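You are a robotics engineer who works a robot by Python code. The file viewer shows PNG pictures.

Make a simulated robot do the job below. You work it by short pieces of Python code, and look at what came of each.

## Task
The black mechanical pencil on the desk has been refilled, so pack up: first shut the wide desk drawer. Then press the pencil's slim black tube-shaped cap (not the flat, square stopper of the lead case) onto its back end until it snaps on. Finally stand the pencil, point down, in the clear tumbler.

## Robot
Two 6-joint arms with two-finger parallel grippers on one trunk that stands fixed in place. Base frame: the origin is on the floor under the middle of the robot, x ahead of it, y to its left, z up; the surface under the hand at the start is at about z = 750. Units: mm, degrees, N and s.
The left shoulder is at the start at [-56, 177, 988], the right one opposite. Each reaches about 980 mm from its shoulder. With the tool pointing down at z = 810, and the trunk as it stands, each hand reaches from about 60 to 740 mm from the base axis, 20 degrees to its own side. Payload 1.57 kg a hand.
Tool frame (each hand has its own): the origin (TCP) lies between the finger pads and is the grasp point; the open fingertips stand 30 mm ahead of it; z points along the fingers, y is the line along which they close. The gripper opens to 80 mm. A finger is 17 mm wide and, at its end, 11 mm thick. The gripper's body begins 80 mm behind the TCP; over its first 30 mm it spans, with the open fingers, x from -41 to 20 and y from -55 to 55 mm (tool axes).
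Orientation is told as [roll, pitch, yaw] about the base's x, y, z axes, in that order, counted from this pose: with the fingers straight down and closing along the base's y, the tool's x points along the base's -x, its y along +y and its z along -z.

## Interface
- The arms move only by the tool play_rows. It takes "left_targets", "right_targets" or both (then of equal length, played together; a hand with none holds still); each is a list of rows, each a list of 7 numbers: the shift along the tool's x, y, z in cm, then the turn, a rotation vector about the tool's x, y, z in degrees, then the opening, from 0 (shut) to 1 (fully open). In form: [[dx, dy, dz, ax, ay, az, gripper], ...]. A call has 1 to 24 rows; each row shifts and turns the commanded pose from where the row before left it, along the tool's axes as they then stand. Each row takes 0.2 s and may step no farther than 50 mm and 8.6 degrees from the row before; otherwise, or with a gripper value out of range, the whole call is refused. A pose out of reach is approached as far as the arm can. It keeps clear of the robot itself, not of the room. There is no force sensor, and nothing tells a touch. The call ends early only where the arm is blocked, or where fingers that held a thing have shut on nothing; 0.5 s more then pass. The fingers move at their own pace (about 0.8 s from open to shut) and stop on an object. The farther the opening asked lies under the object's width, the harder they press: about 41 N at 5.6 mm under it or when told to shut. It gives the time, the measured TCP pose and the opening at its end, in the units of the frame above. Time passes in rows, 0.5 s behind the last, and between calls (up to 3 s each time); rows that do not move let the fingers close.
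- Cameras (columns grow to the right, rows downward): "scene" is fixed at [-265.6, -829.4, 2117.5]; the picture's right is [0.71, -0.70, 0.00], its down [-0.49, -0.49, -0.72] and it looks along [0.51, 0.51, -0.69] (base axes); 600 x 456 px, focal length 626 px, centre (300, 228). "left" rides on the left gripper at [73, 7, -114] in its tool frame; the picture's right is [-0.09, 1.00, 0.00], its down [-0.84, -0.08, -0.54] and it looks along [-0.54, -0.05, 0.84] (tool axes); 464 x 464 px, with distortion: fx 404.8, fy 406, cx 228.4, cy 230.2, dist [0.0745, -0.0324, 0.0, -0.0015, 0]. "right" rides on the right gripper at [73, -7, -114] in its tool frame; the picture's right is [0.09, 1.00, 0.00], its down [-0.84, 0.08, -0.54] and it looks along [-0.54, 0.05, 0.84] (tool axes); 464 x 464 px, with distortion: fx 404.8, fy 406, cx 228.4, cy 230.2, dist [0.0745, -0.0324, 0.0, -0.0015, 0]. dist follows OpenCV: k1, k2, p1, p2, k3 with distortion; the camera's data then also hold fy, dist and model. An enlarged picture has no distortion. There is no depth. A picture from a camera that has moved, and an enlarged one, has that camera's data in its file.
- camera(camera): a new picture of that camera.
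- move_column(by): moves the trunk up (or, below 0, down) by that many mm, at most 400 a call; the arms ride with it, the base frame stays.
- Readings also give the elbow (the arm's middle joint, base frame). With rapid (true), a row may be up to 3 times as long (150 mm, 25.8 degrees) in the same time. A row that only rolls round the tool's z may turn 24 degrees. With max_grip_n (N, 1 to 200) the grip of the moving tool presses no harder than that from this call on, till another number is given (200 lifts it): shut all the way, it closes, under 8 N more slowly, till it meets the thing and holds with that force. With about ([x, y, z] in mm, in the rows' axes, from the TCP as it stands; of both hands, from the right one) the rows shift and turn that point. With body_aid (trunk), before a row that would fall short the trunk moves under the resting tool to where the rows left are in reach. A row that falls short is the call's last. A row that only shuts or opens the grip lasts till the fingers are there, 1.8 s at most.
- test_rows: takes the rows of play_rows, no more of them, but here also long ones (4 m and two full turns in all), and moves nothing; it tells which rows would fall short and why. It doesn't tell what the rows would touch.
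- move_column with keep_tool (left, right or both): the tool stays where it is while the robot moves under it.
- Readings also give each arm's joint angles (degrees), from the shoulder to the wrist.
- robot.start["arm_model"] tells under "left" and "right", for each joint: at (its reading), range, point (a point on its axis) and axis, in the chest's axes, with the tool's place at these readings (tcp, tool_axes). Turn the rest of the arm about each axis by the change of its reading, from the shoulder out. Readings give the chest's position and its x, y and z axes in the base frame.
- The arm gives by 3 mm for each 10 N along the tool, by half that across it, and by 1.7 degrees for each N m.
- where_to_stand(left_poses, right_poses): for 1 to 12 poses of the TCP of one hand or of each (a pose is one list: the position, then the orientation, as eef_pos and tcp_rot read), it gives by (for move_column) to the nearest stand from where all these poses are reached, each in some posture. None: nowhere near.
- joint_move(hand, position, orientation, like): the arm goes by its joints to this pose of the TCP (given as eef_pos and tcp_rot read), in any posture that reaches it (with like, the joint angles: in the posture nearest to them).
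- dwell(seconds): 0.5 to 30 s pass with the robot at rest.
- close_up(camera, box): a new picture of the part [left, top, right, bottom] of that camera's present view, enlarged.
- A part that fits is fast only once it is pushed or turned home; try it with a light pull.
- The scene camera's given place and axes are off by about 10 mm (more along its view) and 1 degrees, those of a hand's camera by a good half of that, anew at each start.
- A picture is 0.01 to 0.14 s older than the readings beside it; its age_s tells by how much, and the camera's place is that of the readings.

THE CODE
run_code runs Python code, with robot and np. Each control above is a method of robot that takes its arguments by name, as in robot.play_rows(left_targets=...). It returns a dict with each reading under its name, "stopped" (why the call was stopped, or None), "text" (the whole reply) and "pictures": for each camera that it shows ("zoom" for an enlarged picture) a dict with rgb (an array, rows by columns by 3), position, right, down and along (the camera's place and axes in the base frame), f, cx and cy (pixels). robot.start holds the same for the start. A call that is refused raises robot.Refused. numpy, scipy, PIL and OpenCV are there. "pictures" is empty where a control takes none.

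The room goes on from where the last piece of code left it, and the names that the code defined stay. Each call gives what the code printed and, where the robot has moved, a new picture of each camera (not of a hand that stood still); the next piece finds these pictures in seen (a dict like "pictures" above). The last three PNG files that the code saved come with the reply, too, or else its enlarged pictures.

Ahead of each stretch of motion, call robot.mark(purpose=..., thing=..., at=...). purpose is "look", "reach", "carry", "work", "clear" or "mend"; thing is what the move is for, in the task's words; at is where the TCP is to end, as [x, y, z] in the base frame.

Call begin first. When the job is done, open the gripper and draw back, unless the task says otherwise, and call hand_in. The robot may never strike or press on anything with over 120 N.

Request:
begin()

```text
The code runs in /workdir/runs/start0.
time_s: 0.0
left_eef_pos: [509.0, 210.7, 1160.1]
left_tcp_rot: [0.0, -0.1, -0.2]
left_finger_gap: 79.8
left_joint angles: [3.8, 21.1, 0.0, 61.8, 0.6, 81.6, -3.9]
left_elbow: [113.7, 186.2, 1286.5]
right_eef_pos: [408.7, -180.9, 1168.4]
right_tcp_rot: [0.0, 0.0, 0.1]
right_finger_gap: 80.1
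right_joint angles: [0.9, 1.5, 0.0, 67.8, 0.1, 81.6, -0.9]
right_elbow: [3.1, -178.1, 1325.3]
trunk travel left (down, up): [-271.0, 57.0]
chest position: [-84.0, 0.5, 992.0]
chest axes: [[0.9894, -0.0002, -0.1453], [0.0002, 1.0, 0.0], [0.1453, 0.0, 0.9894]]
at 0 s; pictures: scene, right, left
```

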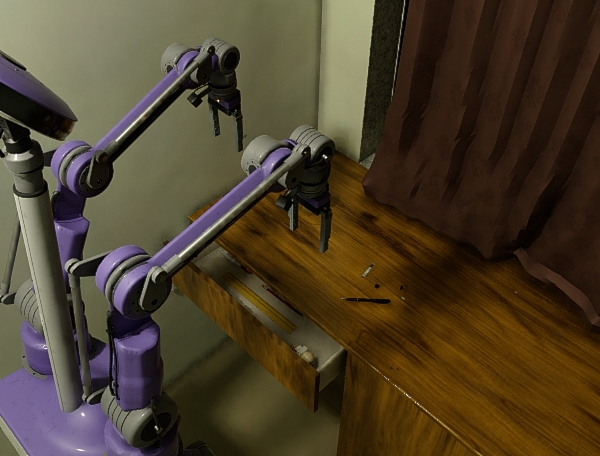

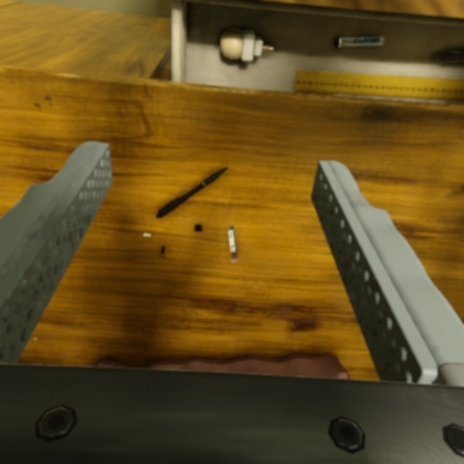

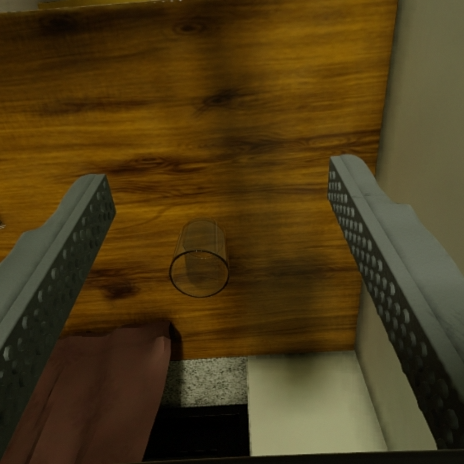

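```python
import numpy as np, cv2
from PIL import Image
s=robot.start
print(s.keys())
for k,v in s.items():
    if k not in('pictures',): print(k,v)
for k,p in s['pictures'].items():
    print(k,{a:b for a,b in p.items() if a!='rgb'})
z1=robot.close_up(camera='right',box=[130,150,250,270])
z2=robot.close_up(camera='scene',box=[325,245,425,321])
z3=robot.close_up(camera='scene',box=[150,200,400,430])
for z in(z1,z2,z3):
    print({a:(b if a!='rgb' else b.shape) for a,b in z['pictures']['zoom'].items()})
```

```text
dict_keys(['stopped', 'text', 'time_s', 'left_eef_pos', 'left_tcp_rot', 'left_finger_gap', 'left_joint angles', 'left_elbow', 'right_eef_pos', 'right_tcp_rot', 'right_finger_gap', 'right_joint angles', 'right_elbow', 'trunk travel left (down, up)', 'chest position', 'chest axes', 'pictures', 'arm_model'])
stopped None
text time_s: 0.0
left_eef_pos: [509.0, 210.7, 1160.1]
left_tcp_rot: [0.0, -0.1, -0.2]
left_finger_gap: 79.8
left_joint angles: [3.8, 21.1, 0.0, 61.8, 0.6, 81.6, -3.9]
left_elbow: [113.7, 186.2, 1286.5]
right_eef_pos: [408.7, -180.9, 1168.4]
right_tcp_rot: [0.0, 0.0, 0.1]
right_finger_gap: 80.1
right_joint angles: [0.9, 1.5, 0.0, 67.8, 0.1, 81.6, -0.9]
right_elbow: [3.1, -178.1, 1325.3]
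trunk travel left (down, up): [-271.0, 57.0]
chest position: [-84.0, 0.5, 992.0]
chest axes: [[0.9894, -0.0002, -0.1453], [0.0002, 1.0, 0.0], [0.1453, 0.0, 0.9894]]
time_s 0.0
left_eef_pos [509.0, 210.7, 1160.1]
left_tcp_rot [0.0, -0.1, -0.2]
left_finger_gap 79.8
left_joint angles [3.8, 21.1, 0.0, 61.8, 0.6, 81.6, -3.9]
left_elbow [113.7, 186.2, 1286.5]
right_eef_pos [408.7, -180.9, 1168.4]
right_tcp_rot [0.0, 0.0, 0.1]
right_finger_gap 80.1
right_joint angles [0.9, 1.5, 0.0, 67.8, 0.1, 81.6, -0.9]
right_elbow [3.1, -178.1, 1325.3]
trunk travel left (down, up) [-271.0, 57.0]
chest position [-84.0, 0.5, 992.0]
chest axes [[0.9894, -0.0002, -0.1453], [0.0002, 1.0, 0.0], [0.1453, 0.0, 0.9894]]
arm_model {'left': {'at': [3.84, 21.06, 0.0, 61.79, 0.6, 81.56, -3.94], 'range': [[-129.0, 129.0], [-52.0, 84.0], [0.0, 0.0], [28.0, 167.0], [-164.0, 164.0], [-115.0, 115.0], [-172.0, 172.0]], 'point': [[30.0, 176.6, -161.9], [30.0, 176.6, 0.0], [66.9, 179.0, 96.1], [153.0, 184.8, 320.3], [431.6, 203.5, 470.0], [531.4, 210.3, 470.0], [540.9, 210.2, 405.7]], 'axis': [[0.0, 0.0, 1.0], [0.0, 0.0, 0.0], [0.0, 0.0, 0.0], [0.0, 0.0, 0.0], [-0.9978, -0.0671, 0.0], [-0.067, 0.9977, -0.0105], [-0.1471, 0.0005, 0.9891]], 'slides': [False, False, False, False, False, False, False], 'tcp': [563.7, 210.1, 252.4], 'tool_axes': [[-0.9891, 0.0008, -0.1471], [0.0008, 1.0, -0.0004], [0.1471, -0.0005, -0.9891]]}, 'right': {'at': [0.86, 1.46, 0.0, 67.79, 0.13, 81.63, -0.86], 'range': [[-129.0, 129.0], [-52.0, 84.0], [0.0, 0.0], [28.0, 167.0], [-164.0, 164.0], [-115.0, 115.0], [-172.0, 172.0]], 'point': [[30.0, -176.6, -161.9], [30.0, -176.6, 0.0], [32.6, -176.6, 102.9], [38.7, -176.7, 343.1], [332.0, -181.1, 462.9], [432.0, -182.6, 462.9], [441.4, -182.6, 398.5]], 'axis': [[0.0, 0.0, -1.0], [0.0, 0.0, 0.0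], [0.0, 0.0, 0.0], [0.0, 0.0, 0.0], [0.9999, -0.015, 0.0], [0.015, 0.9999, 0.0022], [0.1455, 0.0, -0.9894]], 'slides': [False, False, False, False, False, False, False], 'tcp': [464.0, -182.6, 245.2], 'tool_axes': [[-0.9894, 0.0001, -0.1455], [0.0001, 1.0, 0.0], [0.1455, 0.0, -0.9894]]}}
scene {'position': array([-265.6, -829.4, 2117.5]), 'right': array([ 0.7102, -0.704 ,  0.    ]), 'down': array([-0.4876, -0.4919, -0.7213]), 'along': array([ 0.5078,  0.5123, -0.6926]), 'f': 626.4, 'cx': 300.0, 'cy': 228.0, 'age_s': 0.106}
right {'position': array([ 335.8, -188.7, 1283. ]), 'right': array([-9.360e-02,  9.956e-01,  6.000e-04]), 'down': array([0.8373, 0.0784, 0.5411]), 'along': array([ 0.5388,  0.0512, -0.8409]), 'f': 404.8, 'cx': 228.4, 'cy': 230.2, 'fy': 406.0, 'dist': array([ 0.0745, -0.0324,  0.    , -0.0015,  0.    ]), 'model': 'radial', 'age_s': 0.05}
left {'position': array([ 436. ,  216.2, 1273.1]), 'right': array([ 9.310e-02,  9.957e-01, -4.000e-04]), 'down': array([ 0.8353, -0.0778,  0.5442]), 'along': array([ 0.5418, -0.0511, -0.8389]), 'f': 404.8, 'cx': 228.4, 'cy': 230.2, 'fy': 406.0, 'dist': array([ 0.0745, -0.0324,  0.    , -0.0015,  0.    ]), 'model': 'radial', 'age_s': 0.029}
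{'position': array([ 335.8, -188.7, 1283. ]), 'right': array([-9.360e-02,  9.956e-01,  6.000e-04]), 'down': array([0.8373, 0.0784, 0.5411]), 'along': array([ 0.5388,  0.0512, -0.8409]), 'f': 1571.9, 'cx': 380.0, 'cy': 309.7, 'age_s': 0.05, 'rgb': (464, 464, 3)}
{'position': array([-265.6, -829.4, 2117.5]), 'right': array([ 0.7102, -0.704 ,  0.    ]), 'down': array([-0.4876, -0.4919, -0.7213]), 'along': array([ 0.5078,  0.5123, -0.6926]), 'f': 3758.5, 'cx': -150.0, 'cy': -102.0, 'age_s': 0.106, 'rgb': (456, 600, 3)}
{'position': array([-265.6, -829.4, 2117.5]), 'right': array([ 0.7102, -0.704 ,  0.    ]), 'down': array([-0.4876, -0.4919, -0.7213]), 'along': array([ 0.5078,  0.5123, -0.6926]), 'f': 1242.0, 'cx': 349.6, 'cy': 55.5, 'age_s': 0.106, 'rgb': (456, 600, 3)}
at 0 s; pictures: 002_zoom.png, 003_zoom.png, 004_zoom.png
```

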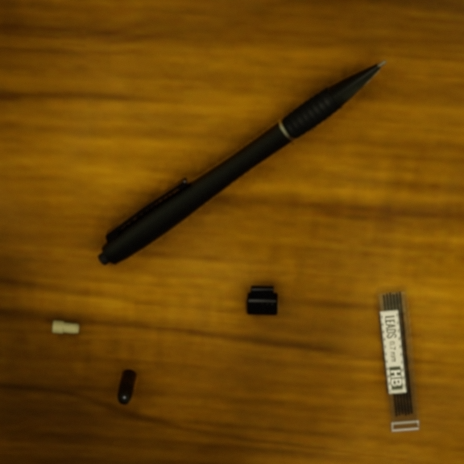

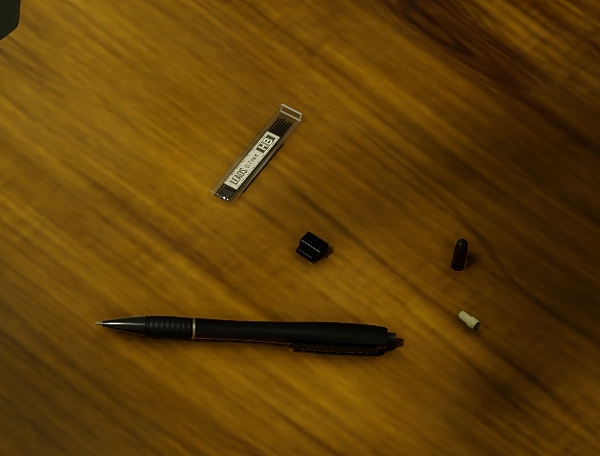

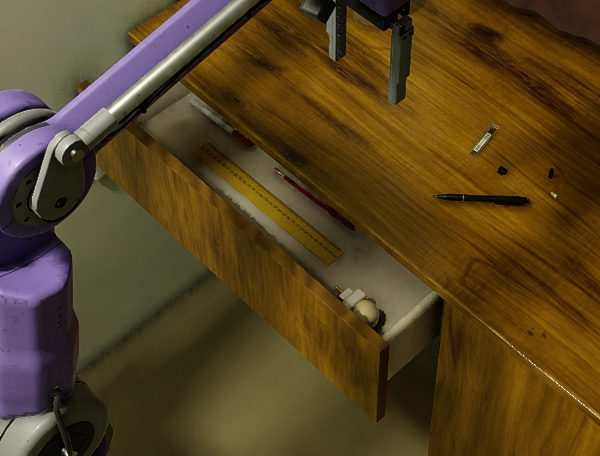

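```python
from scipy.spatial.transform import Rotation as Rot
def ray(p,u,v):
    if 'dist' in p and p.get('dist') is not None:
        K=np.array([[p['f'],0,p['cx']],[0,p.get('fy',p['f']),p['cy']],[0,0,1]])
        xy=cv2.undistortPoints(np.array([[[u,v]]],float),K,np.array(p['dist'],float))[0,0]
    else:
        xy=((u-p['cx'])/p['f'],(v-p['cy'])/p.get('fy',p['f']))
    d=np.array(p['along'])+xy[0]*np.array(p['right'])+xy[1]*np.array(p['down'])
    return np.array(p['position'],float),d/np.linalg.norm(d)
def onz(p,u,v,z):
    o,d=ray(p,u,v); return o+d*(z-o[2])/d[2]
def tri(*obs):
    A=np.zeros((3,3));b=np.zeros(3);rs=[]
    for p,u,v in obs:
        o,d=ray(p,u,v);M=np.eye(3)-np.outer(d,d);A+=M;b+=M@o;rs.append((o,M))
    x=np.linalg.solve(A,b)
    return x,[float(np.linalg.norm(M@(x-o))) for o,M in rs]
def proj(p,X):
    d=np.array(X,float)-p['position'];c=np.array([d@p['right'],d@p['down'],d@p['along']])
    if 'dist' in p:
        K=np.array([[p['f'],0,p['cx']],[0,p.get('fy',p['f']),p['cy']],[0,0,1]])
        return cv2.projectPoints(c[None],np.zeros(3),np.zeros(3),K,np.array(p['dist'],float))[0][0,0]
    return np.array([p['cx']+p['f']*c[0]/c[2],p['cy']+p.get('fy',p['f'])*c[1]/c[2]])
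def zoom(cam,box): return robot.close_up(camera=cam,box=list(map(float,box)))['pictures']['zoom']
np.set_printoptions(precision=2,suppress=True)
Z1=z1['pictures']['zoom'];Z2=z2['pictures']['zoom'];Z3=z3['pictures']['zoom']
print('tip',tri((Z1,385,61),(Z2,96,323)),onz(Z1,385,61,755),onz(Z2,96,323,755))
print('back',tri((Z1,100,260),(Z2,396,341)),onz(Z1,100,260,755),onz(Z2,396,341,755))
print('eraser',tri((Z1,66,327),(Z2,469,320)),onz(Z1,66,327,752),onz(Z2,469,320,752))
print('cap top',tri((Z1,124,402),(Z2,462,239)))
print('cap bot',tri((Z1,129,374),(Z2,458,266)),onz(Z1,129,374,750))
print('stopper',tri((Z1,262,300),(Z2,312,247)))
Za=zoom('right',[135,200,195,260])
Zb=zoom('scene',[380,275,420,305.4])
Zc=zoom('left',[150,205,250,305])
```

```text
tip (array([ 519.66, -173.79,  884.35]), [9.010110017775931, 9.010110017776027]) [ 567.19 -164.79  755.  ] [ 612.88 -106.76  755.  ]
back (array([ 619.85, -256.75,  849.17]), [14.264618598180071, 14.264618598179949]) [ 661.29 -267.84  755.  ] [ 704.21 -212.55  755.  ]
eraser (array([ 655.15, -269.27,  840.94]), [16.060374906564963, 16.060374906565144]) [ 696.16 -282.06  752.  ] [ 740.57 -227.26  752.  ]
cap top (array([ 675.75, -246.58,  856.45]), [17.639150300789268, 17.639150300789147])
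cap bot (array([ 674.58, -247.3 ,  840.78]), [17.268495329496904, 17.268495329497057]) [ 718.53 -256.76  750.  ]
stopper (array([ 624.37, -203.01,  861.38]), [15.776702157783054, 15.776702157783056])
at 0 s; pictures: 005_zoom.png, 006_zoom.png, 007_zoom.png
```

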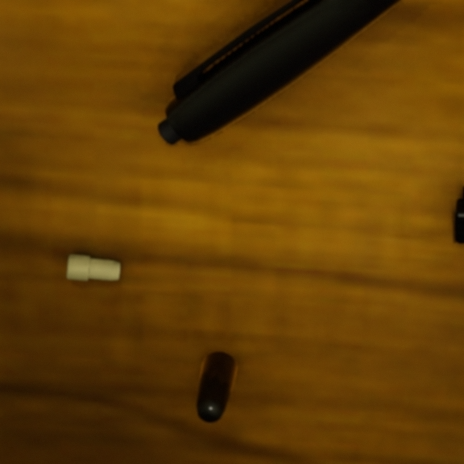

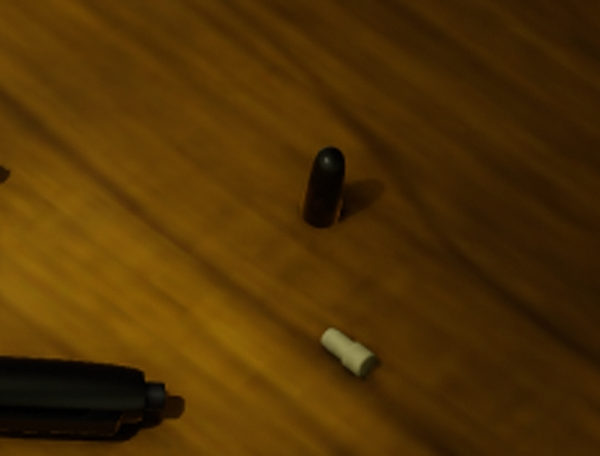

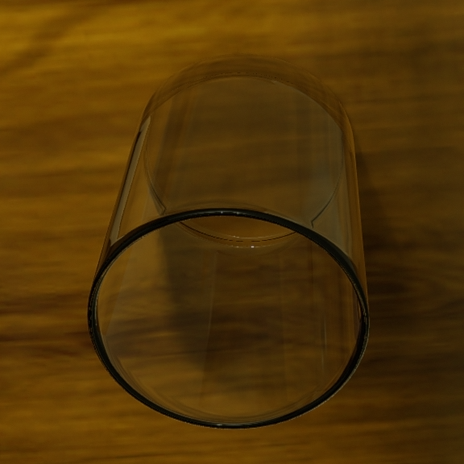

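```python
S0=s['pictures']['scene'];R0=s['pictures']['right'];L0=s['pictures']['left']
def save(p,name,gamma=0.6,scale=1):
    im=p['rgb'] if isinstance(p,dict) else p
    im=(255*(im/255.)**gamma).astype(np.uint8)
    if scale!=1: im=cv2.resize(im,None,fx=scale,fy=scale,interpolation=cv2.INTER_CUBIC)
    Image.fromarray(im).save(name)
Zd=zoom('scene',[270,180,370,256])
Ze=zoom('scene',[175,85,275,161])
Zf=zoom('scene',[280,330,400,421.2])
save(Zd,'a.png',scale=1.5);save(Ze,'b.png',scale=1.5);save(Zf,'c.png',scale=1.5)
print('desk edge R',onz(R0,0,66,750),onz(R0,180,83,750),onz(R0,460,103,750))
print('desk edge L',onz(L0,0,13,750),onz(L0,160,1,750))
print('desk left edge',onz(L0,397,0,750),onz(L0,355,349,750))
for z in(750,):
    print('tumbler base',onz(Zc,248,55,z),onz(Zc,140,140,z),onz(Zc,355,150,z))
for z in(830,840,850,860):
    print(z,'rim',onz(Zc,225,208,z),onz(Zc,228,429,z),onz(Zc,88,312,z),onz(Zc,370,320,z))
```

```text
desk edge R [ 467.75 -454.19  750.  ] [ 464.21 -237.38  750.  ] [457.66 120.88 750.  ]
desk edge L [463.37 -42.29 750.  ] [465.79 137.11 750.  ]
desk left edge [490.31 398.2  750.  ] [1059.41  396.21  750.  ]
tumbler base [746.45 149.36 750.  ] [775.95 109.3  750.  ] [786.62 180.35 750.  ]
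830 rim [749.65 146.43 830.  ] [834.49 136.01 830.  ] [783.99 100.3  830.  ] [794.92 184.44 830.  ]
840 rim [742.57 148.   840.  ] [825.49 137.82 840.  ] [776.14 102.92 840.  ] [786.82 185.15 840.  ]
850 rim [735.5  149.58 850.  ] [816.5  139.63 850.  ] [768.28 105.54 850.  ] [778.72 185.87 850.  ]
860 rim [728.42 151.15 860.  ] [807.51 141.44 860.  ] [760.43 108.15 860.  ] [770.62 186.59 860.  ]
at 0 s; pictures: a.png, b.png, c.png
```

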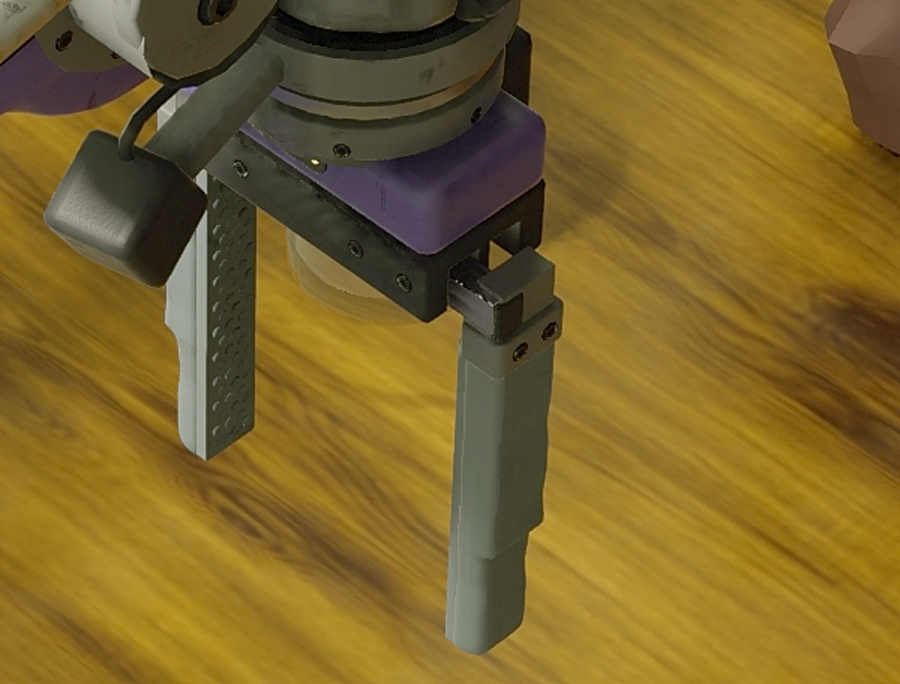

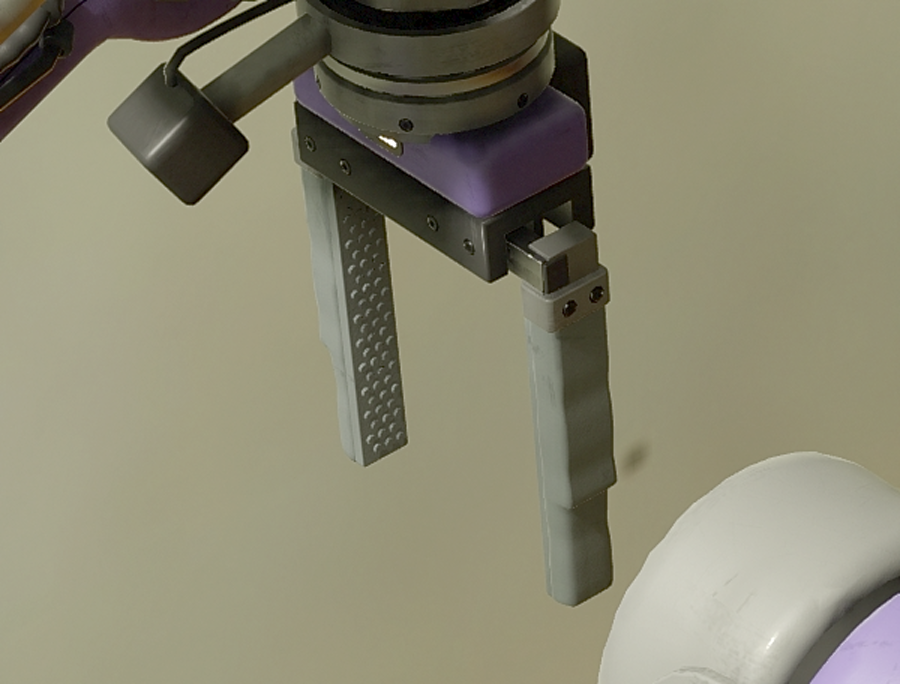

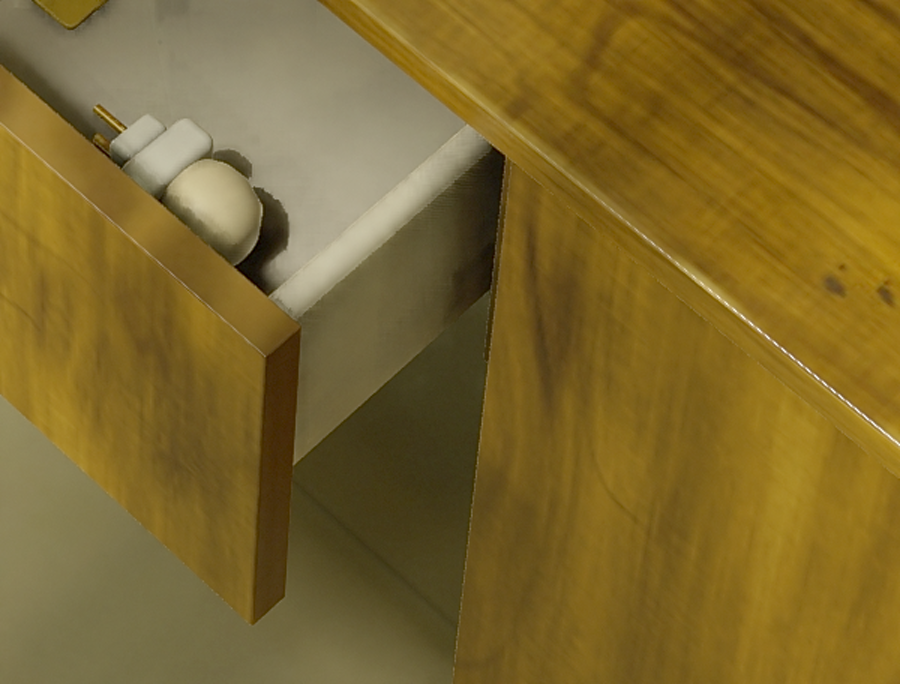

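```python
R00=np.array([[-1,0,0],[0,1,0],[0,0,-1.]])
def Rof(rpy): return Rot.from_euler('xyz',rpy,degrees=True).as_matrix()@R00
def rpyof(R): return Rot.from_matrix(R@R00.T).as_euler('xyz',degrees=True)
def pose(r,h): return np.array(r[h+'_eef_pos'],float),Rof(r[h+'_tcp_rot'])
FR1=zoom('right',[55,130,135,210]);FR2=zoom('right',[295,145,375,225])
FL1=zoom('left',[55,160,135,240]);FL2=zoom('left',[310,140,390,220])
save(np.vstack([np.hstack([FR1['rgb'],FR2['rgb']]),np.hstack([FL1['rgb'],FL2['rgb']])]),'a.png')
for h,ps in(('right',(FR1,FR2,Zd)),('left',(FL1,FL2,Ze))):
    t,R=pose(s,h)
    for i,y in enumerate((-40,40)):
        print(h,y,[proj(ps[i],t+R@np.array([x,y,30])) for x in(8.5,-8.5)],[1.5*proj(ps[2],t+R@np.array([x,y,30])) for x in(8.5,-8.5)])
Zg=zoom('right',[130,0,330,200]);save(Zg,'b.png',scale=2)
save(S0,'c.png',scale=2)
```

```text
right -40 [array([418.12, 169.54]), array([428.26, 398.48])] [array([459.03, 781.11]), array([508.65, 743.82])]
right 40 [array([231.15, 186.52]), array([175.41, 403.95])] [array([221.02, 608.88]), array([270.66, 573.79])]
left -40 [array([412.31,  98.15]), array([466.63, 317.61])] [array([555.73, 741.98]), array([601.65, 715.62])]
left 40 [array([151.23, 113.75]), array([138.08, 344.21])] [array([375.58, 618.88]), array([421.29, 593.83])]
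at 0 s; pictures: a.png, b.png, c.png
```

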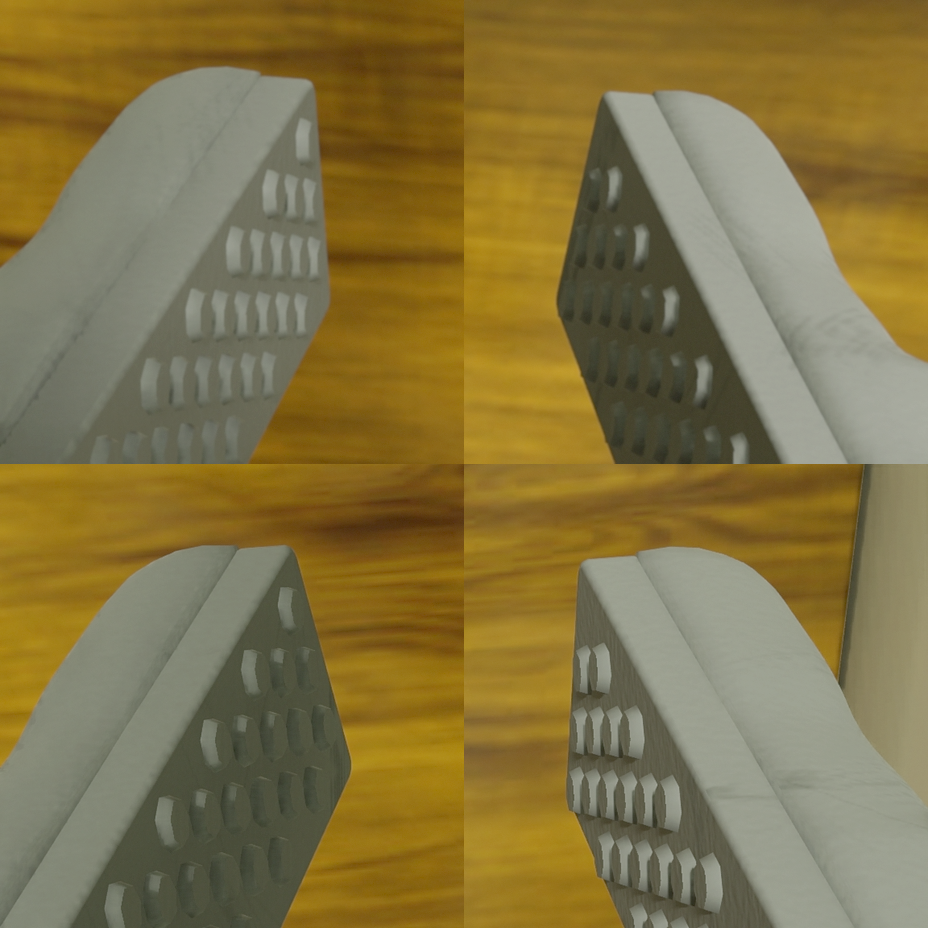

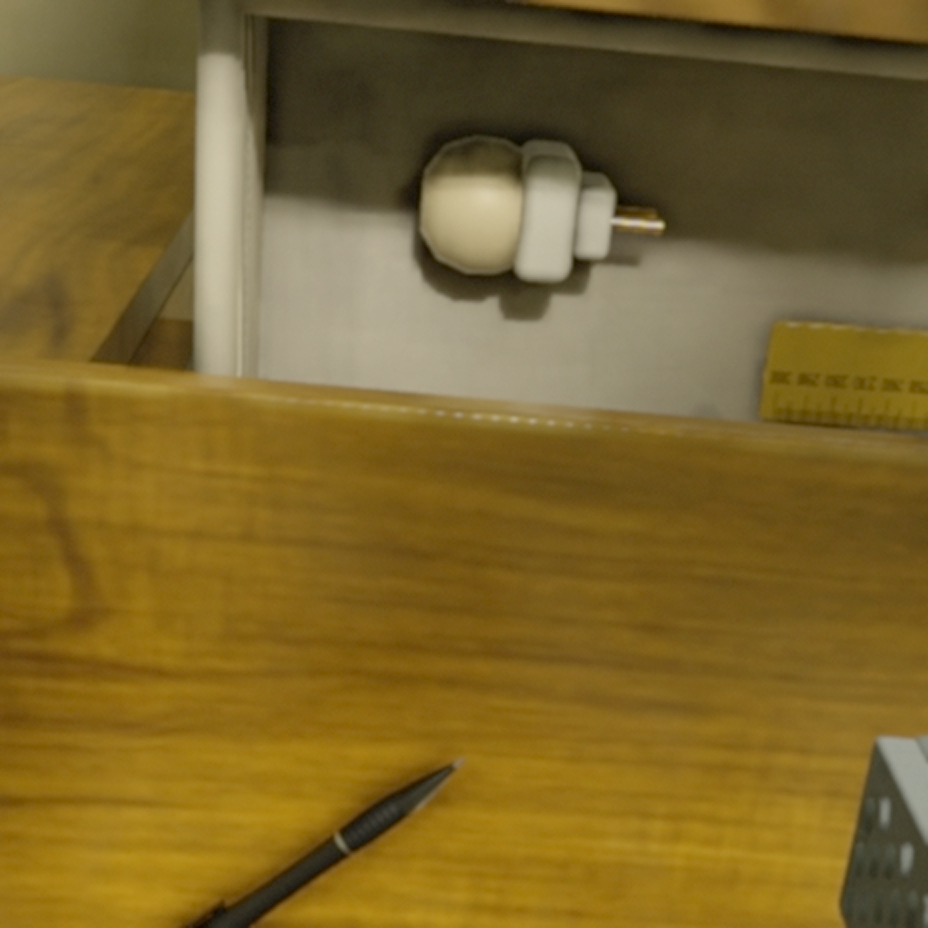

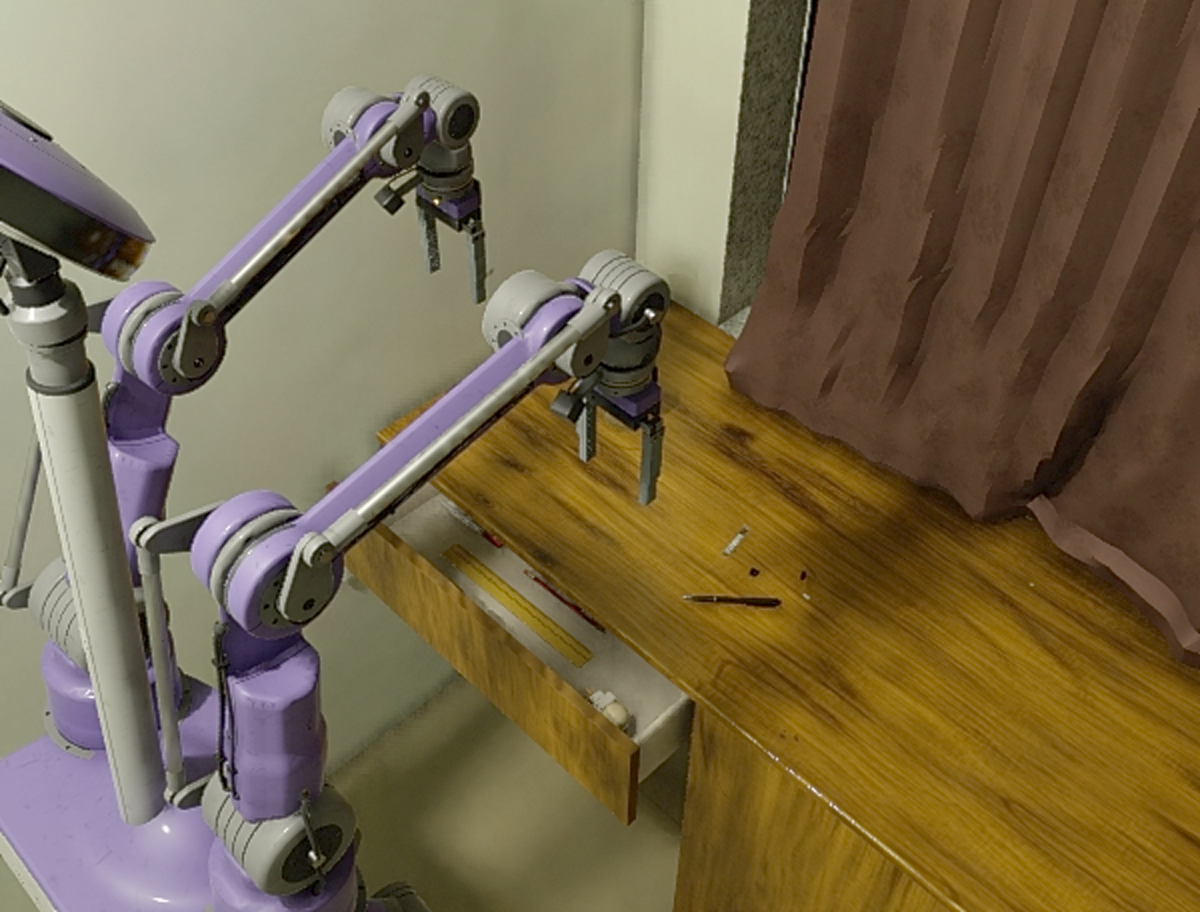

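```python
from scipy.optimize import least_squares
CAL={'scene':np.zeros(6),'left':np.zeros(6),'right':np.zeros(6)};TZ=750.
def cor(p,cam=None,c=None):
    cam=cam or p['cam']
    c=CAL[cam] if c is None else c
    M=np.stack([p['right'],p['down'],p['along']],1).astype(float)
    U,_,Vt=np.linalg.svd(M);M=U@Vt
    q=dict(p);M2=M@Rot.from_rotvec(np.radians(c[3:])).as_matrix()
    q['position']=np.array(p['position'])+M@c[:3];q['right'],q['down'],q['along']=M2.T
    return q
def zoom(cam,box):
    p=robot.close_up(camera=cam,box=list(map(float,box)))['pictures']['zoom'];p['cam']=cam;return p
for p in(S0,Z2,Z3,Zb,Zd,Ze,Zf):p['cam']='scene'
for p in(R0,Z1,Za,FR1,FR2,Zg):p['cam']='right'
for p in(L0,Zc,FL1,FL2):p['cam']='left'
tR,RR=pose(s,'right');tL,RL=pose(s,'left')
fr=lambda x,y:tR+RR@np.array([x,y,30]);fl=lambda x,y:tL+RL@np.array([x,y,30])
KN=[(FR1,fr(8.5,-40),(313,78),8),(FR1,fr(-8.5,-40),(330,305),8),(FR2,fr(8.5,40),(140,91),8),(FR2,fr(-8.5,40),(91,307),8),
(FL1,fl(8.5,-40),(293,80),8),(FL1,fl(-8.5,-40),(352,306),8),(FL2,fl(8.5,40),(116,96),8),(FL2,fl(-8.5,40),(104,330),10),
(Zd,fr(8.5,40),(207/1.5,461/1.5),2),(Zd,fr(-8.5,40),(255/1.5,427/1.5),2),(Zd,fr(8.5,-40),(445/1.5,637/1.5),2),
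(Ze,fl(8.5,40),(365/1.5,467/1.5),2),(Ze,fl(-8.5,40),(408/1.5,443/1.5),2),(Ze,fl(8.5,-40),(548/1.5,592/1.5),2)]
PAIRS=[(Z1,np.array([[66,327.]]),Z2,np.array([[469,320.]]),3,1.0),(Z1,np.array([[385,61.]]),Z2,np.array([[96,323.]]),5,1.0)]
def onzN(p,uv,z):
    d=p['along'][None]+((uv[:,0]-p['cx'])/p['f'])[:,None]*p['right']+((uv[:,1]-p['cy'])/p['f'])[:,None]*p['down']
    return p['position']+d*((z-p['position'][2])/d[:,2])[:,None]
def fit():
    global TZ
    def res(x):
        C={'scene':x[:6],'left':x[6:12],'right':x[12:18]};tz=x[18];r=[]
        r+=list(x[:6]/[10,10,20,1,1,1]);r+=list(x[6:12]/[5,5,6,.6,.6,.6]);r+=list(x[12:18]/[5,5,6,.6,.6,.6]);r.append((tz-750)/5)
        for p,X,uv,sg in KN: r+=list((proj(cor(p,c=C[p['cam']]),X)-uv)/sg)
        for p,a,q,b,h,sg in PAIRS:
            r+=list(((onzN(cor(p,c=C[p['cam']]),a,tz+h)-onzN(cor(q,c=C[q['cam']]),b,tz+h))[:,:2]/sg).ravel())
        return np.array(r)
    o=least_squares(res,np.r_[CAL['scene'],CAL['left'],CAL['right'],TZ],loss='soft_l1',f_scale=2)
    x=o.x;CAL['scene'],CAL['left'],CAL['right'],TZ=x[:6],x[6:12],x[12:18],x[18]
    sd=np.sqrt(np.diag(np.linalg.inv(o.jac.T@o.jac)))
    print(CAL,TZ,'\nsd',sd,'\nrms',np.sqrt(np.mean(o.fun**2)),'kn',o.fun[19:19+2*len(KN)])
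fit()
def ortho(p,x0,x1,y0,y1,res=1.,z=None):
    z=TZ if z is None else z;q=cor(p)
    X,Y=np.meshgrid(np.arange(x0,x1,res),np.arange(y0,y1,res),indexing='ij')
    D=np.stack([X,Y,np.full_like(X,z)],-1)-q['position'];w=D@q['along']
    u=(q['cx']+q['f']*(D@q['right'])/w).astype(np.float32);v=(q['cy']+q['f']*(D@q['down'])/w).astype(np.float32)
    return cv2.remap(p['rgb'],u-.5,v-.5,cv2.INTER_LINEAR),u,v
SA=zoom('scene',[290,215,470,351.8]);SB=zoom('scene',[215,140,395,276.8]);SC=zoom('scene',[380,280,560,416.8])
RA=zoom('right',[60,70,350,360]);LA=zoom('left',[0,0,360,360])
ims=[ortho(p,440.,1000.,-500.,400.)[0] for p in(SA,SB,RA,LA)]
save(np.vstack([np.maximum(ims[0],ims[1]),np.where(ims[2]>0,ims[2],ims[3])]),'a.png')
```

```text
{'scene': array([-5.12,  1.59, -5.34, -1.41,  0.35, -0.5 ]), 'left': array([ 4.33, -0.42, 10.  , -0.11,  0.24, -0.22]), 'right': array([ 4.59,  5.59,  1.2 , -0.23,  0.54,  0.52])} 753.5465246806567 
sd [7.04 6.55 7.37 0.26 0.29 0.23 1.66 1.51 1.   0.57 0.58 0.34 1.29 1.07
 1.03 0.35 0.41 0.31 4.65] 
rms 0.5997586068800761 kn [ 0.06 -0.42  0.06  0.77  0.04 -0.59 -0.16  0.39 -0.02 -0.44  0.55  0.68
 -0.18 -0.71 -0.28  0.7   0.05  0.39  0.58  0.24 -0.64 -0.6  -0.01 -0.
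  0.93 -0.24 -0.97  0.04]
at 0 s; pictures: a.png
```

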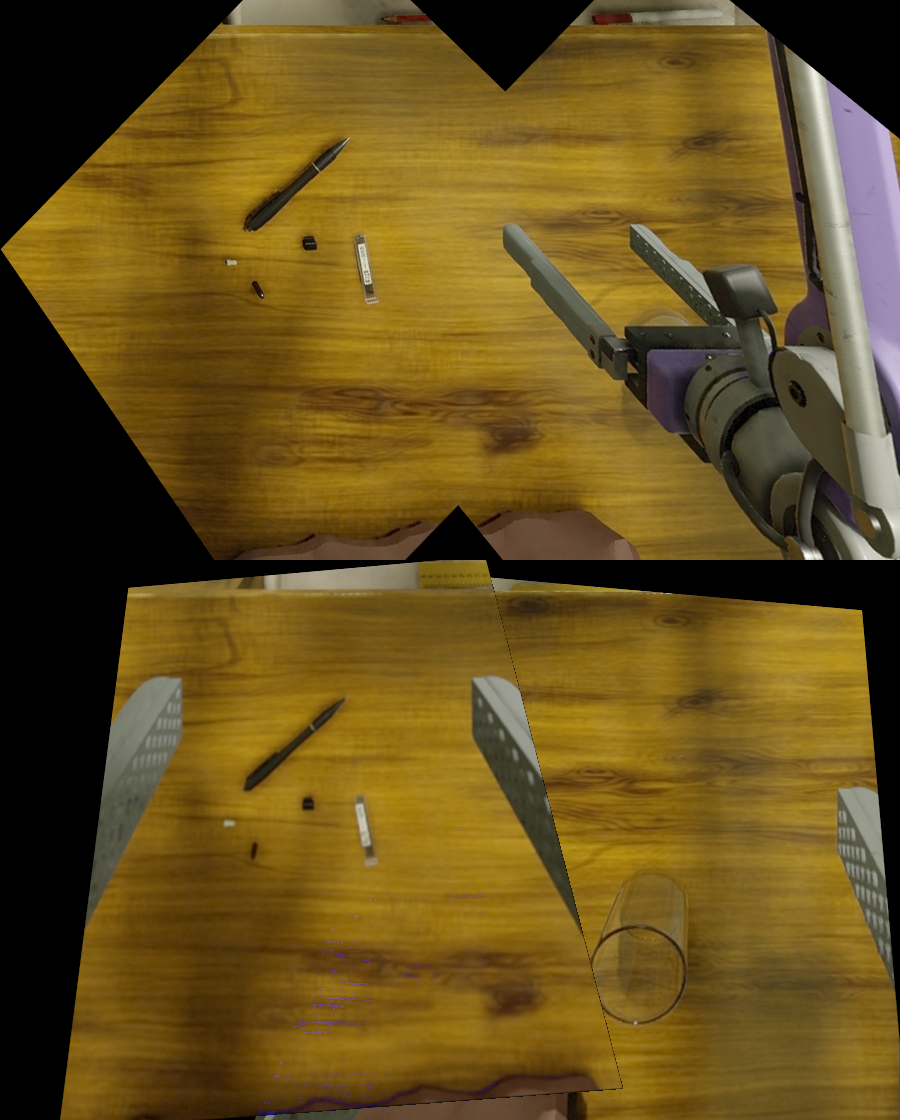

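```python
def prep(im):
    g=np.log(im[...,:2].astype(np.float32).mean(-1)+8)
    return cv2.GaussianBlur(g,(0,0),1.2)-cv2.GaussianBlur(g,(0,0),6)
def wood(im):
    f=cv2.GaussianBlur(im.astype(np.float32),(0,0),1)
    return (f[...,0]>22)&(f[...,2]<0.42*f[...,0])&(f[...,1]<0.9*f[...,0])
def match(p,q,box=(480.,950.,-500.,390.),res=1.,w=22,sr=10,step=25,thr=0.72):
    a,ua,va=ortho(p,*box,res);b,ub,vb=ortho(q,*box,res)
    ma,mb=wood(a),wood(b);A,B=prep(a),prep(b);P=[];Q=[];D=[]
    for i in range(w+sr,a.shape[0]-w-sr-1,step):
        for j in range(w+sr,a.shape[1]-w-sr-1,step):
            k=w+min(sr,8)
            if ma[i-k:i+k+1,j-k:j+k+1].mean()<0.995 or mb[i-k:i+k+1,j-k:j+k+1].mean()<0.995: continue
            c=cv2.matchTemplate(B[i-w-sr:i+w+sr+1,j-w-sr:j+w+sr+1],A[i-w:i+w+1,j-w:j+w+1],cv2.TM_CCOEFF_NORMED)
            ii,jj=np.unravel_index(c.argmax(),c.shape)
            if c.max()<thr or min(ii,jj)<2 or max(ii,jj)>2*sr-2: continue
            if c[ii,jj]-.5*(c[ii,jj-2]+c[ii,jj+2])<0.02: continue
            di=ii-sr+.5*(c[ii-1,jj]-c[ii+1,jj])/(c[ii-1,jj]-2*c[ii,jj]+c[ii+1,jj]);dj=jj-sr+.5*(c[ii,jj-1]-c[ii,jj+1])/(c[ii,jj-1]-2*c[ii,jj]+c[ii,jj+1])
            P.append((ua[i,j],va[i,j]));Q.append(proj(cor(q),[box[0]+(i+di)*res,box[2]+(j+dj)*res,TZ]));D.append((di*res,dj*res))
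    if D: print(p['cam'],q['cam'],len(P),np.mean(D,0),np.std(D,0))
    return np.array(P,float),np.array(Q,float)
RB=zoom('right',[230,80,430,280]);RC=zoom('right',[0,60,200,260]);LB=zoom('left',[100,0,400,300])
PAIRS=[]
for p,q in((SA,RA),(SB,RA),(SC,RC),(SA,LA),(SB,LA),(SB,RB),(RA,LA),(RB,LA),(SB,LB)):
    a,b=match(p,q)
    if len(a): PAIRS.append((p,a,q,b,0,0.8))
fit()
print('tip',tri((cor(Z1),385,61),(cor(Z2),96,323)))
print('back',tri((cor(Z1),100,260),(cor(Z2),396,341)))
print('eraser',tri((cor(Z1),66,327),(cor(Z2),469,320)))
print('cap dome centre',tri((cor(Za),210,408),(cor(Zb),329,163)))
print('cap base centre',tri((cor(Za),220,364),(cor(Zb),320,214)))
print('stopper',tri((cor(Z1),262,300),(cor(Z2),312,247)))
print('drawer side top front',tri((cor(Zg),222/2,0),(cor(Zf),283/1.5,307/1.5)))
for z in(710,720,730): print(z,'drawer front corner',onz(cor(Zf),265/1.5,357/1.5,z),onz(cor(Zf),300/1.5,327/1.5,z),onz(cor(Zg),800/2,30/2,z),onz(cor(Z3),78,88,z),'door top',onz(cor(Zf),507/1.5,160/1.5,z))
```

```text
scene right 107 [1.35 0.89] [1.13 1.02]
scene right 39 [1.9  2.18] [0.81 1.01]
scene right 5 [ 0.43 -0.77] [0.34 0.65]
scene left 7 [-1.47 -5.89] [0.6  1.15]
scene left 62 [-0.88 -5.55] [0.8  0.98]
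scene right 15 [0.42 1.29] [0.77 0.77]
right left 3 [-0.71 -7.43] [0.08 0.27]
scene left 42 [-1.04 -5.02] [0.53 0.62]
{'scene': array([-6.67,  1.88, -6.72, -1.41,  0.42, -0.51]), 'left': array([ 4.31, -0.32,  9.42, -0.06,  0.29, -0.43]), 'right': array([ 6.04,  6.03,  0.79, -0.12,  0.08,  0.6 ])} 758.9363486268757 
sd [2.26 1.64 3.32 0.06 0.09 0.07 0.51 0.42 0.64 0.09 0.14 0.09 0.4  0.41
 0.72 0.08 0.09 0.07 1.4 ] 
rms 0.39509662515192195 kn [-0.   -0.21  0.15  0.85 -0.46 -0.87 -0.45  0.14  0.27 -0.61  0.68  0.43
 -0.5  -0.21 -0.6   0.99 -0.16  0.14  0.35  0.01 -0.88 -0.9  -0.33 -0.03
  0.59 -0.26 -1.28 -0.  ]
tip (array([ 570.27, -156.84,  764.67]), [0.15665877565587547, 0.15665877565565053])
back (array([ 661.58, -259.2 ,  764.45]), [0.35043623662623236, 0.3504362366264026])
eraser (array([ 696.62, -273.6 ,  761.32]), [0.21004919729591923, 0.21004919729568852])
cap dome centre (array([ 719.43, -248.93,  774.56]), [0.04476047822247983, 0.04476047822249524])
cap base centre (array([ 719.75, -248.89,  759.14]), [0.22469014835833112, 0.2246901483583962])
stopper (array([ 676.21, -196.16,  763.52]), [0.3037111041660799, 0.3037111041663297])
drawer side top front (array([ 386.8 , -241.28,  701.12]), [5.639823415414795, 5.639823415415012])
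710 drawer front corner [ 368.84 -257.52  710.  ] [ 385.86 -257.72  710.  ] [375.57 -82.03 710.  ] [367.16 396.87 710.  ] door top [ 487.07 -261.87  710.  ]
720 drawer front corner [ 364.28 -261.57  720.  ] [ 381.18 -261.77  720.  ] [374.96 -83.77 720.  ] [362.61 388.18 720.  ] door top [ 481.67 -265.89  720.  ]
730 drawer front corner [ 359.71 -265.62  730.  ] [ 376.5  -265.82  730.  ] [374.36 -85.51 730.  ] [358.06 379.49 730.  ] door top [ 476.27 -269.91  730.  ]
at 0 s; pictures: 021_zoom.png, 022_zoom.png, 023_zoom.png
```

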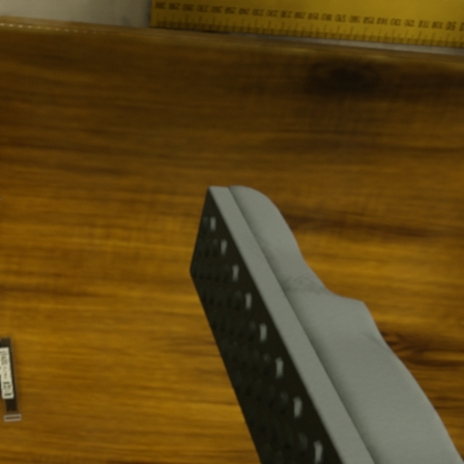

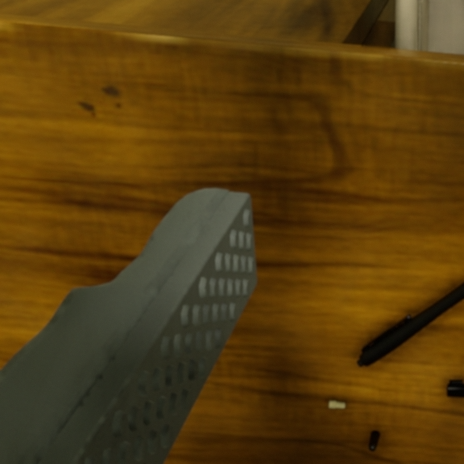

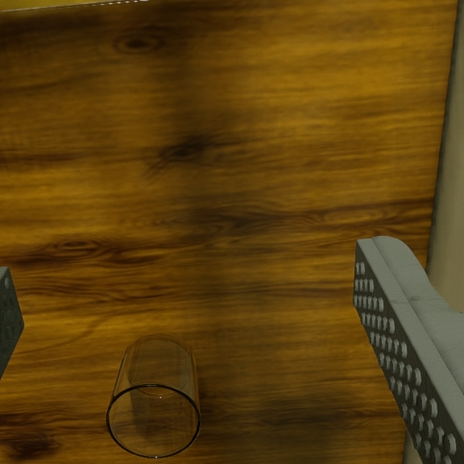

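```python
def Rt(yaw,tilt,roll=0): return Rof([roll,-tilt,yaw])
print(Rt(-48,30))
def wts(L,R):
    kw={}
    if L: kw['left_poses']=L
    if R: kw['right_poses']=R
    try: print(robot.where_to_stand(**kw)['text'])
    except Exception as e: print('ref',e)
wts([[625,-218,791,0,0,-48]],None)
wts([[625,-218,791,0,10,-48]],None)
wts([[620,-213,791,0,-10,-48]],None)
wts(None,[[719,-249,795,0,0,0]])
wts(None,[[709,-249,793,0,-20,0]])
wts([[320,50,715,0,-30,0],[455,50,715,0,-30,0],[625,-218,791,0,0,-48],[625,-218,860,0,0,-48],[770,155,860,0,-65,-45]],None)
for z in(840,850,860,870):
    print(z,'rim',[onz(cor(Zc),*uv,z) for uv in((225,208),(228,429),(88,312),(370,320))])
print('base',[onz(cor(Zc),*uv,TZ) for uv in((248,55),(140,140),(355,150))])
print('base scene',[onz(cor(Zd),uv[0]/1.5,uv[1]/1.5,TZ) for uv in((290,265),(310,300),(370,323),(410,317))])
print('edge',[onz(cor(RC),*uv,TZ-10) for uv in((5,17),(460,54))],[onz(cor(RB),*uv,TZ-10) for uv in((5,17),(460,50))])
```

```text
[[-0.58  0.74  0.33]
 [ 0.64  0.67 -0.37]
 [-0.5   0.   -0.87]]
by: None
by: None
by: None
by: None
by: 0.0
by: None
840 rim [array([743.41, 155.82, 840.  ]), array([825.01, 146.54, 840.  ]), array([776.8 , 111.83, 840.  ]), array([786.58, 192.69, 840.  ])]
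850 rim [array([736.3 , 157.33, 850.  ]), array([815.98, 148.27, 850.  ]), array([768.9 , 114.38, 850.  ]), array([778.45, 193.33, 850.  ])]
860 rim [array([729.19, 158.84, 860.  ]), array([806.95, 150.  , 860.  ]), array([761.01, 116.93, 860.  ]), array([770.33, 193.97, 860.  ])]
870 rim [array([722.08, 160.35, 870.  ]), array([797.93, 151.72, 870.  ]), array([753.11, 119.47, 870.  ]), array([762.2 , 194.62, 870.  ])]
base [array([742.93, 158.1 , 758.94]), array([771.87, 119.56, 758.94]), array([781.58, 188.44, 758.94])]
base scene [array([749.09, 173.66, 758.94]), array([741.64, 156.28, 758.94]), array([748.48, 133.67, 758.94]), array([760.61, 126.12, 758.94])]
edge [array([ 470.26, -446.23,  748.94]), array([ 469.02, -204.03,  748.94])] [array([ 470.01, -162.76,  748.94]), array([466.55,  93.75, 748.94])]
at 0 s; pictures: scene
```

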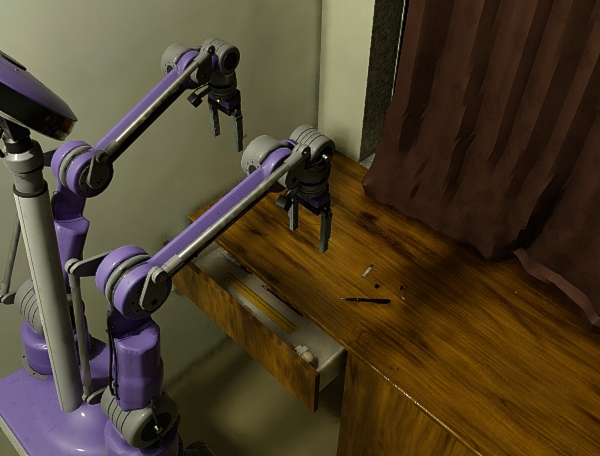

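```python
from scipy.interpolate import CubicSpline, PchipInterpolator
from scipy.spatial.transform import Slerp
def vline(obs):
    A=[];b=[]
    for p,u,v in obs:
        o,d=ray(cor(p),u,v);n=np.array([-d[1],d[0]]);n/=np.linalg.norm(n);A.append(n);b.append(n@o[:2])
    return np.linalg.lstsq(np.array(A),np.array(b),rcond=None)[0]
print('door edge',vline([(Zg,192/2,212/2),(Zg,92/2,360/2),(Zf,507/1.5,165/1.5),(Zf,455/1.5,680/1.5)]))
last=s
def ik(h,t,R,r=None):
    r=r or last
    C=np.array(r['chest axes']).T;c=np.array(r['chest position'])
    t=C.T@(np.array(t)-c);R=C.T@R;w=t-220*R[:,2]-np.array([30,176.6 if h=='left' else -176.6,0])
    q1=np.arctan2(w[1],w[0]);rad=np.hypot(w[0],w[1])-100;d=np.hypot(rad,w[2])
    a=np.arctan2(rad,w[2]);l1,l2=343.1,317.
    q2=a-np.arccos(np.clip((l1*l1+d*d-l2*l2)/(2*l1*d),-1,1));q4=a+np.arccos(np.clip((l2*l2+d*d-l1*l1)/(2*l2*d),-1,1))
    M=Rot.from_euler('z',-q1).as_matrix()@R@np.array([[0,0,1],[0,1,0],[-1,0,0.]]).T
    e=Rot.from_matrix(M).as_euler('XYX',degrees=True)
    return np.r_[np.degrees([q1,q2,q4]),e,d].round(0)
print(ik('left',tL,RL),ik('right',tR,RR))
CMD={'left':[tL.copy(),RL.copy(),1.],'right':[tR.copy(),RR.copy(),1.]}
def ease(n,a=0.25,b=0.3):
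    x=(np.arange(n*20)+.5)/(n*20);v=np.minimum(1,np.minimum(np.sin(np.minimum(x/a,1)*np.pi/2),np.sin(np.minimum((1-x)/b,1)*np.pi/2)))
    c=np.cumsum(v);return c[19::20]/c[-1]
def path(h,ctrl,R1=None,g=None,n=12,rs=(0,1),gs=(0,1),start=None,a=.25,b=.3):
    # Bezier through control points, even in arc length, eased
    t0,R0_,g0=start or CMD[h];R1=R0_ if R1 is None else R1;g=g0 if g is None else g
    P=np.array([t0]+[np.array(c,float) for c in ctrl]);u=np.linspace(0,1,400)[:,None,None];Q=np.repeat(P[None],400,0)
    while Q.shape[1]>1: Q=Q[:,:-1]*(1-u)+Q[:,1:]*u
    Q=Q[:,0];L=np.r_[0,np.cumsum(np.linalg.norm(np.diff(Q,axis=0),axis=1)+1e-9)];L/=L[-1]
    sl=Slerp([0,1],Rot.from_matrix([R0_,R1]));out=[]
    for e in ease(n,a,b):
        f=lambda ab:float(np.clip((e-ab[0])/(ab[1]-ab[0]),0,1))
        out.append([np.array([np.interp(e,L,Q[:,k]) for k in range(3)]),sl(f(rs)).as_matrix(),g0+(g-g0)*f(gs)])
    return out
def rows(h,ps):
    t,R,_=CMD[h];o=[]
    for t1,R1,g in ps:
        o.append([*map(float,R.T@(t1-t)/10),*map(float,Rot.from_matrix(R.T@R1).as_rotvec(degrees=True)),float(np.clip(g,0,1))]);t,R=t1,R1
    return o
def test(**P):
    kw={h+'_targets':rows(h,p) for h,p in P.items()}
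    for h,p in P.items():
        r=np.array(kw[h+'_targets']);print(h,'max step',10*np.linalg.norm(r[:,:3],axis=1).max(),np.linalg.norm(r[:,3:6],axis=1).max())
        J=np.array([ik(h,t,R) for t,R,_ in p]);print(' min',J.min(0),'max',J.max(0),'end',J[-1])
    print(robot.test_rows(**kw)['text'])
def play(opts={},**P):
    global last
    r=robot.play_rows(**{h+'_targets':rows(h,p) for h,p in P.items()},**opts);last=r
    print('t',r['time_s'],'stopped',r['stopped'],'chest',r['chest position'])
    for h,p in P.items():
        CMD[h]=[p[-1][0].copy(),p[-1][1].copy(),p[-1][2]]
    for h in('left','right'):
        t,R=pose(r,h)
        print(h,t,r[h+'_tcp_rot'],'gap',r[h+'_finger_gap'],'err',t-CMD[h][0],Rot.from_matrix(R@CMD[h][1].T).as_rotvec(degrees=True),r[h+'_joint angles'])
    if r['stopped']: print(r['text'])
    return r
P1=path('left',[(340,100,1000),(295,55,800),(322,55,717)],Rt(0,30),0,n=16,gs=(0,.7))
print(np.array([p[0] for p in P1]))
test(left=P1)
```

```text
door edge [ 476.22 -272.14]
[  4.  21.  62.  -1.  82.   4. 618.] [ -1.   1.  68.   0.  82.  -1. 552.]
[[ 503.79  207.28 1155.11]
 [ 489.19  197.65 1140.58]
 [ 468.06  183.55 1117.95]
 [ 444.33  167.43 1089.89]
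 [ 421.41  151.54 1059.59]
 [ 400.09  136.36 1027.8 ]
 [ 380.52  121.97  994.55]
 [ 362.87  108.45  959.89]
 [ 347.36   95.89  923.87]
 [ 334.25   84.43  886.56]
 [ 323.96   74.23  848.02]
 [ 317.14   65.64  808.73]
 [ 314.72   59.46  772.01]
 [ 316.47   56.13  742.34]
 [ 320.12   55.08  723.41]
 [ 322.     55.    717.  ]]
left max step 41.17976733567609 2.3355636039343093
 min [-24. -11.  64.  -1.  55. -30. 195.] max [  4.  36. 180.  18.  81.   4. 609.] end [-24.  36. 180.  18.  55. -30. 205.]
left hand would fall short: row 14, 15, 16 (row 14: joint 3 at its end (1 is at the shoulder); short by 21.0 mm and 1.0 degrees; the last pose is in reach with the trunk moved by -50.0 mm; with body_aid the robot looks for a place from which the rows are in reach)
at 0 s; pictures: scene
```

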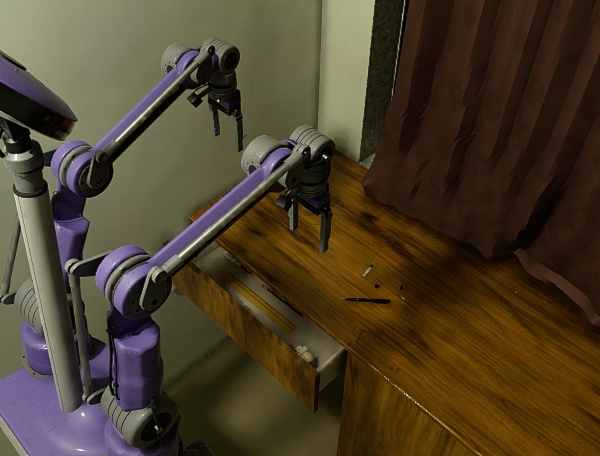

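```python
P1=path('left',[(360,110,1010),(315,60,830),(328,60,730)],Rt(0,10),0,n=16,gs=(0,.7))
print(np.array([p[0] for p in P1])[-6:])
test(left=P1)
cn=np.array([-8.5,0,30])
Tend=np.array([476,60,702])-Rt(0,22)@cn;print(Tend)
P2=path('left',[Tend],Rt(0,22),0,n=18,start=P1[-1])
test(left=P1[1::2]+P2[1::2])
```

```text
[[336.92  77.65 856.58]
 [329.92  69.49 818.83]
 [326.39  63.82 783.54]
 [326.04  60.92 754.91]
 [327.26  60.07 736.38]
 [328.    60.   730.  ]]
left max step 39.6200026016865 0.7734541874626243
 min [-19.  -4.  64.  -1.  73. -20. 264.] max [  4.  27. 159.   6.  81.   4. 610.] end [-19.  27. 159.   6.  73. -20. 266.]
every row is in reach
[456.88  60.   726.63]
left max step 79.21107178466842 1.6663655163656832
 min [-19.  -4.  68.   0.  61. -20. 264.] max [  3.  34. 159.   9.  81.   3. 589.] end [-15.  34. 151.   9.  61. -17. 348.]
every row is in reach
at 0 s; pictures: scene
```

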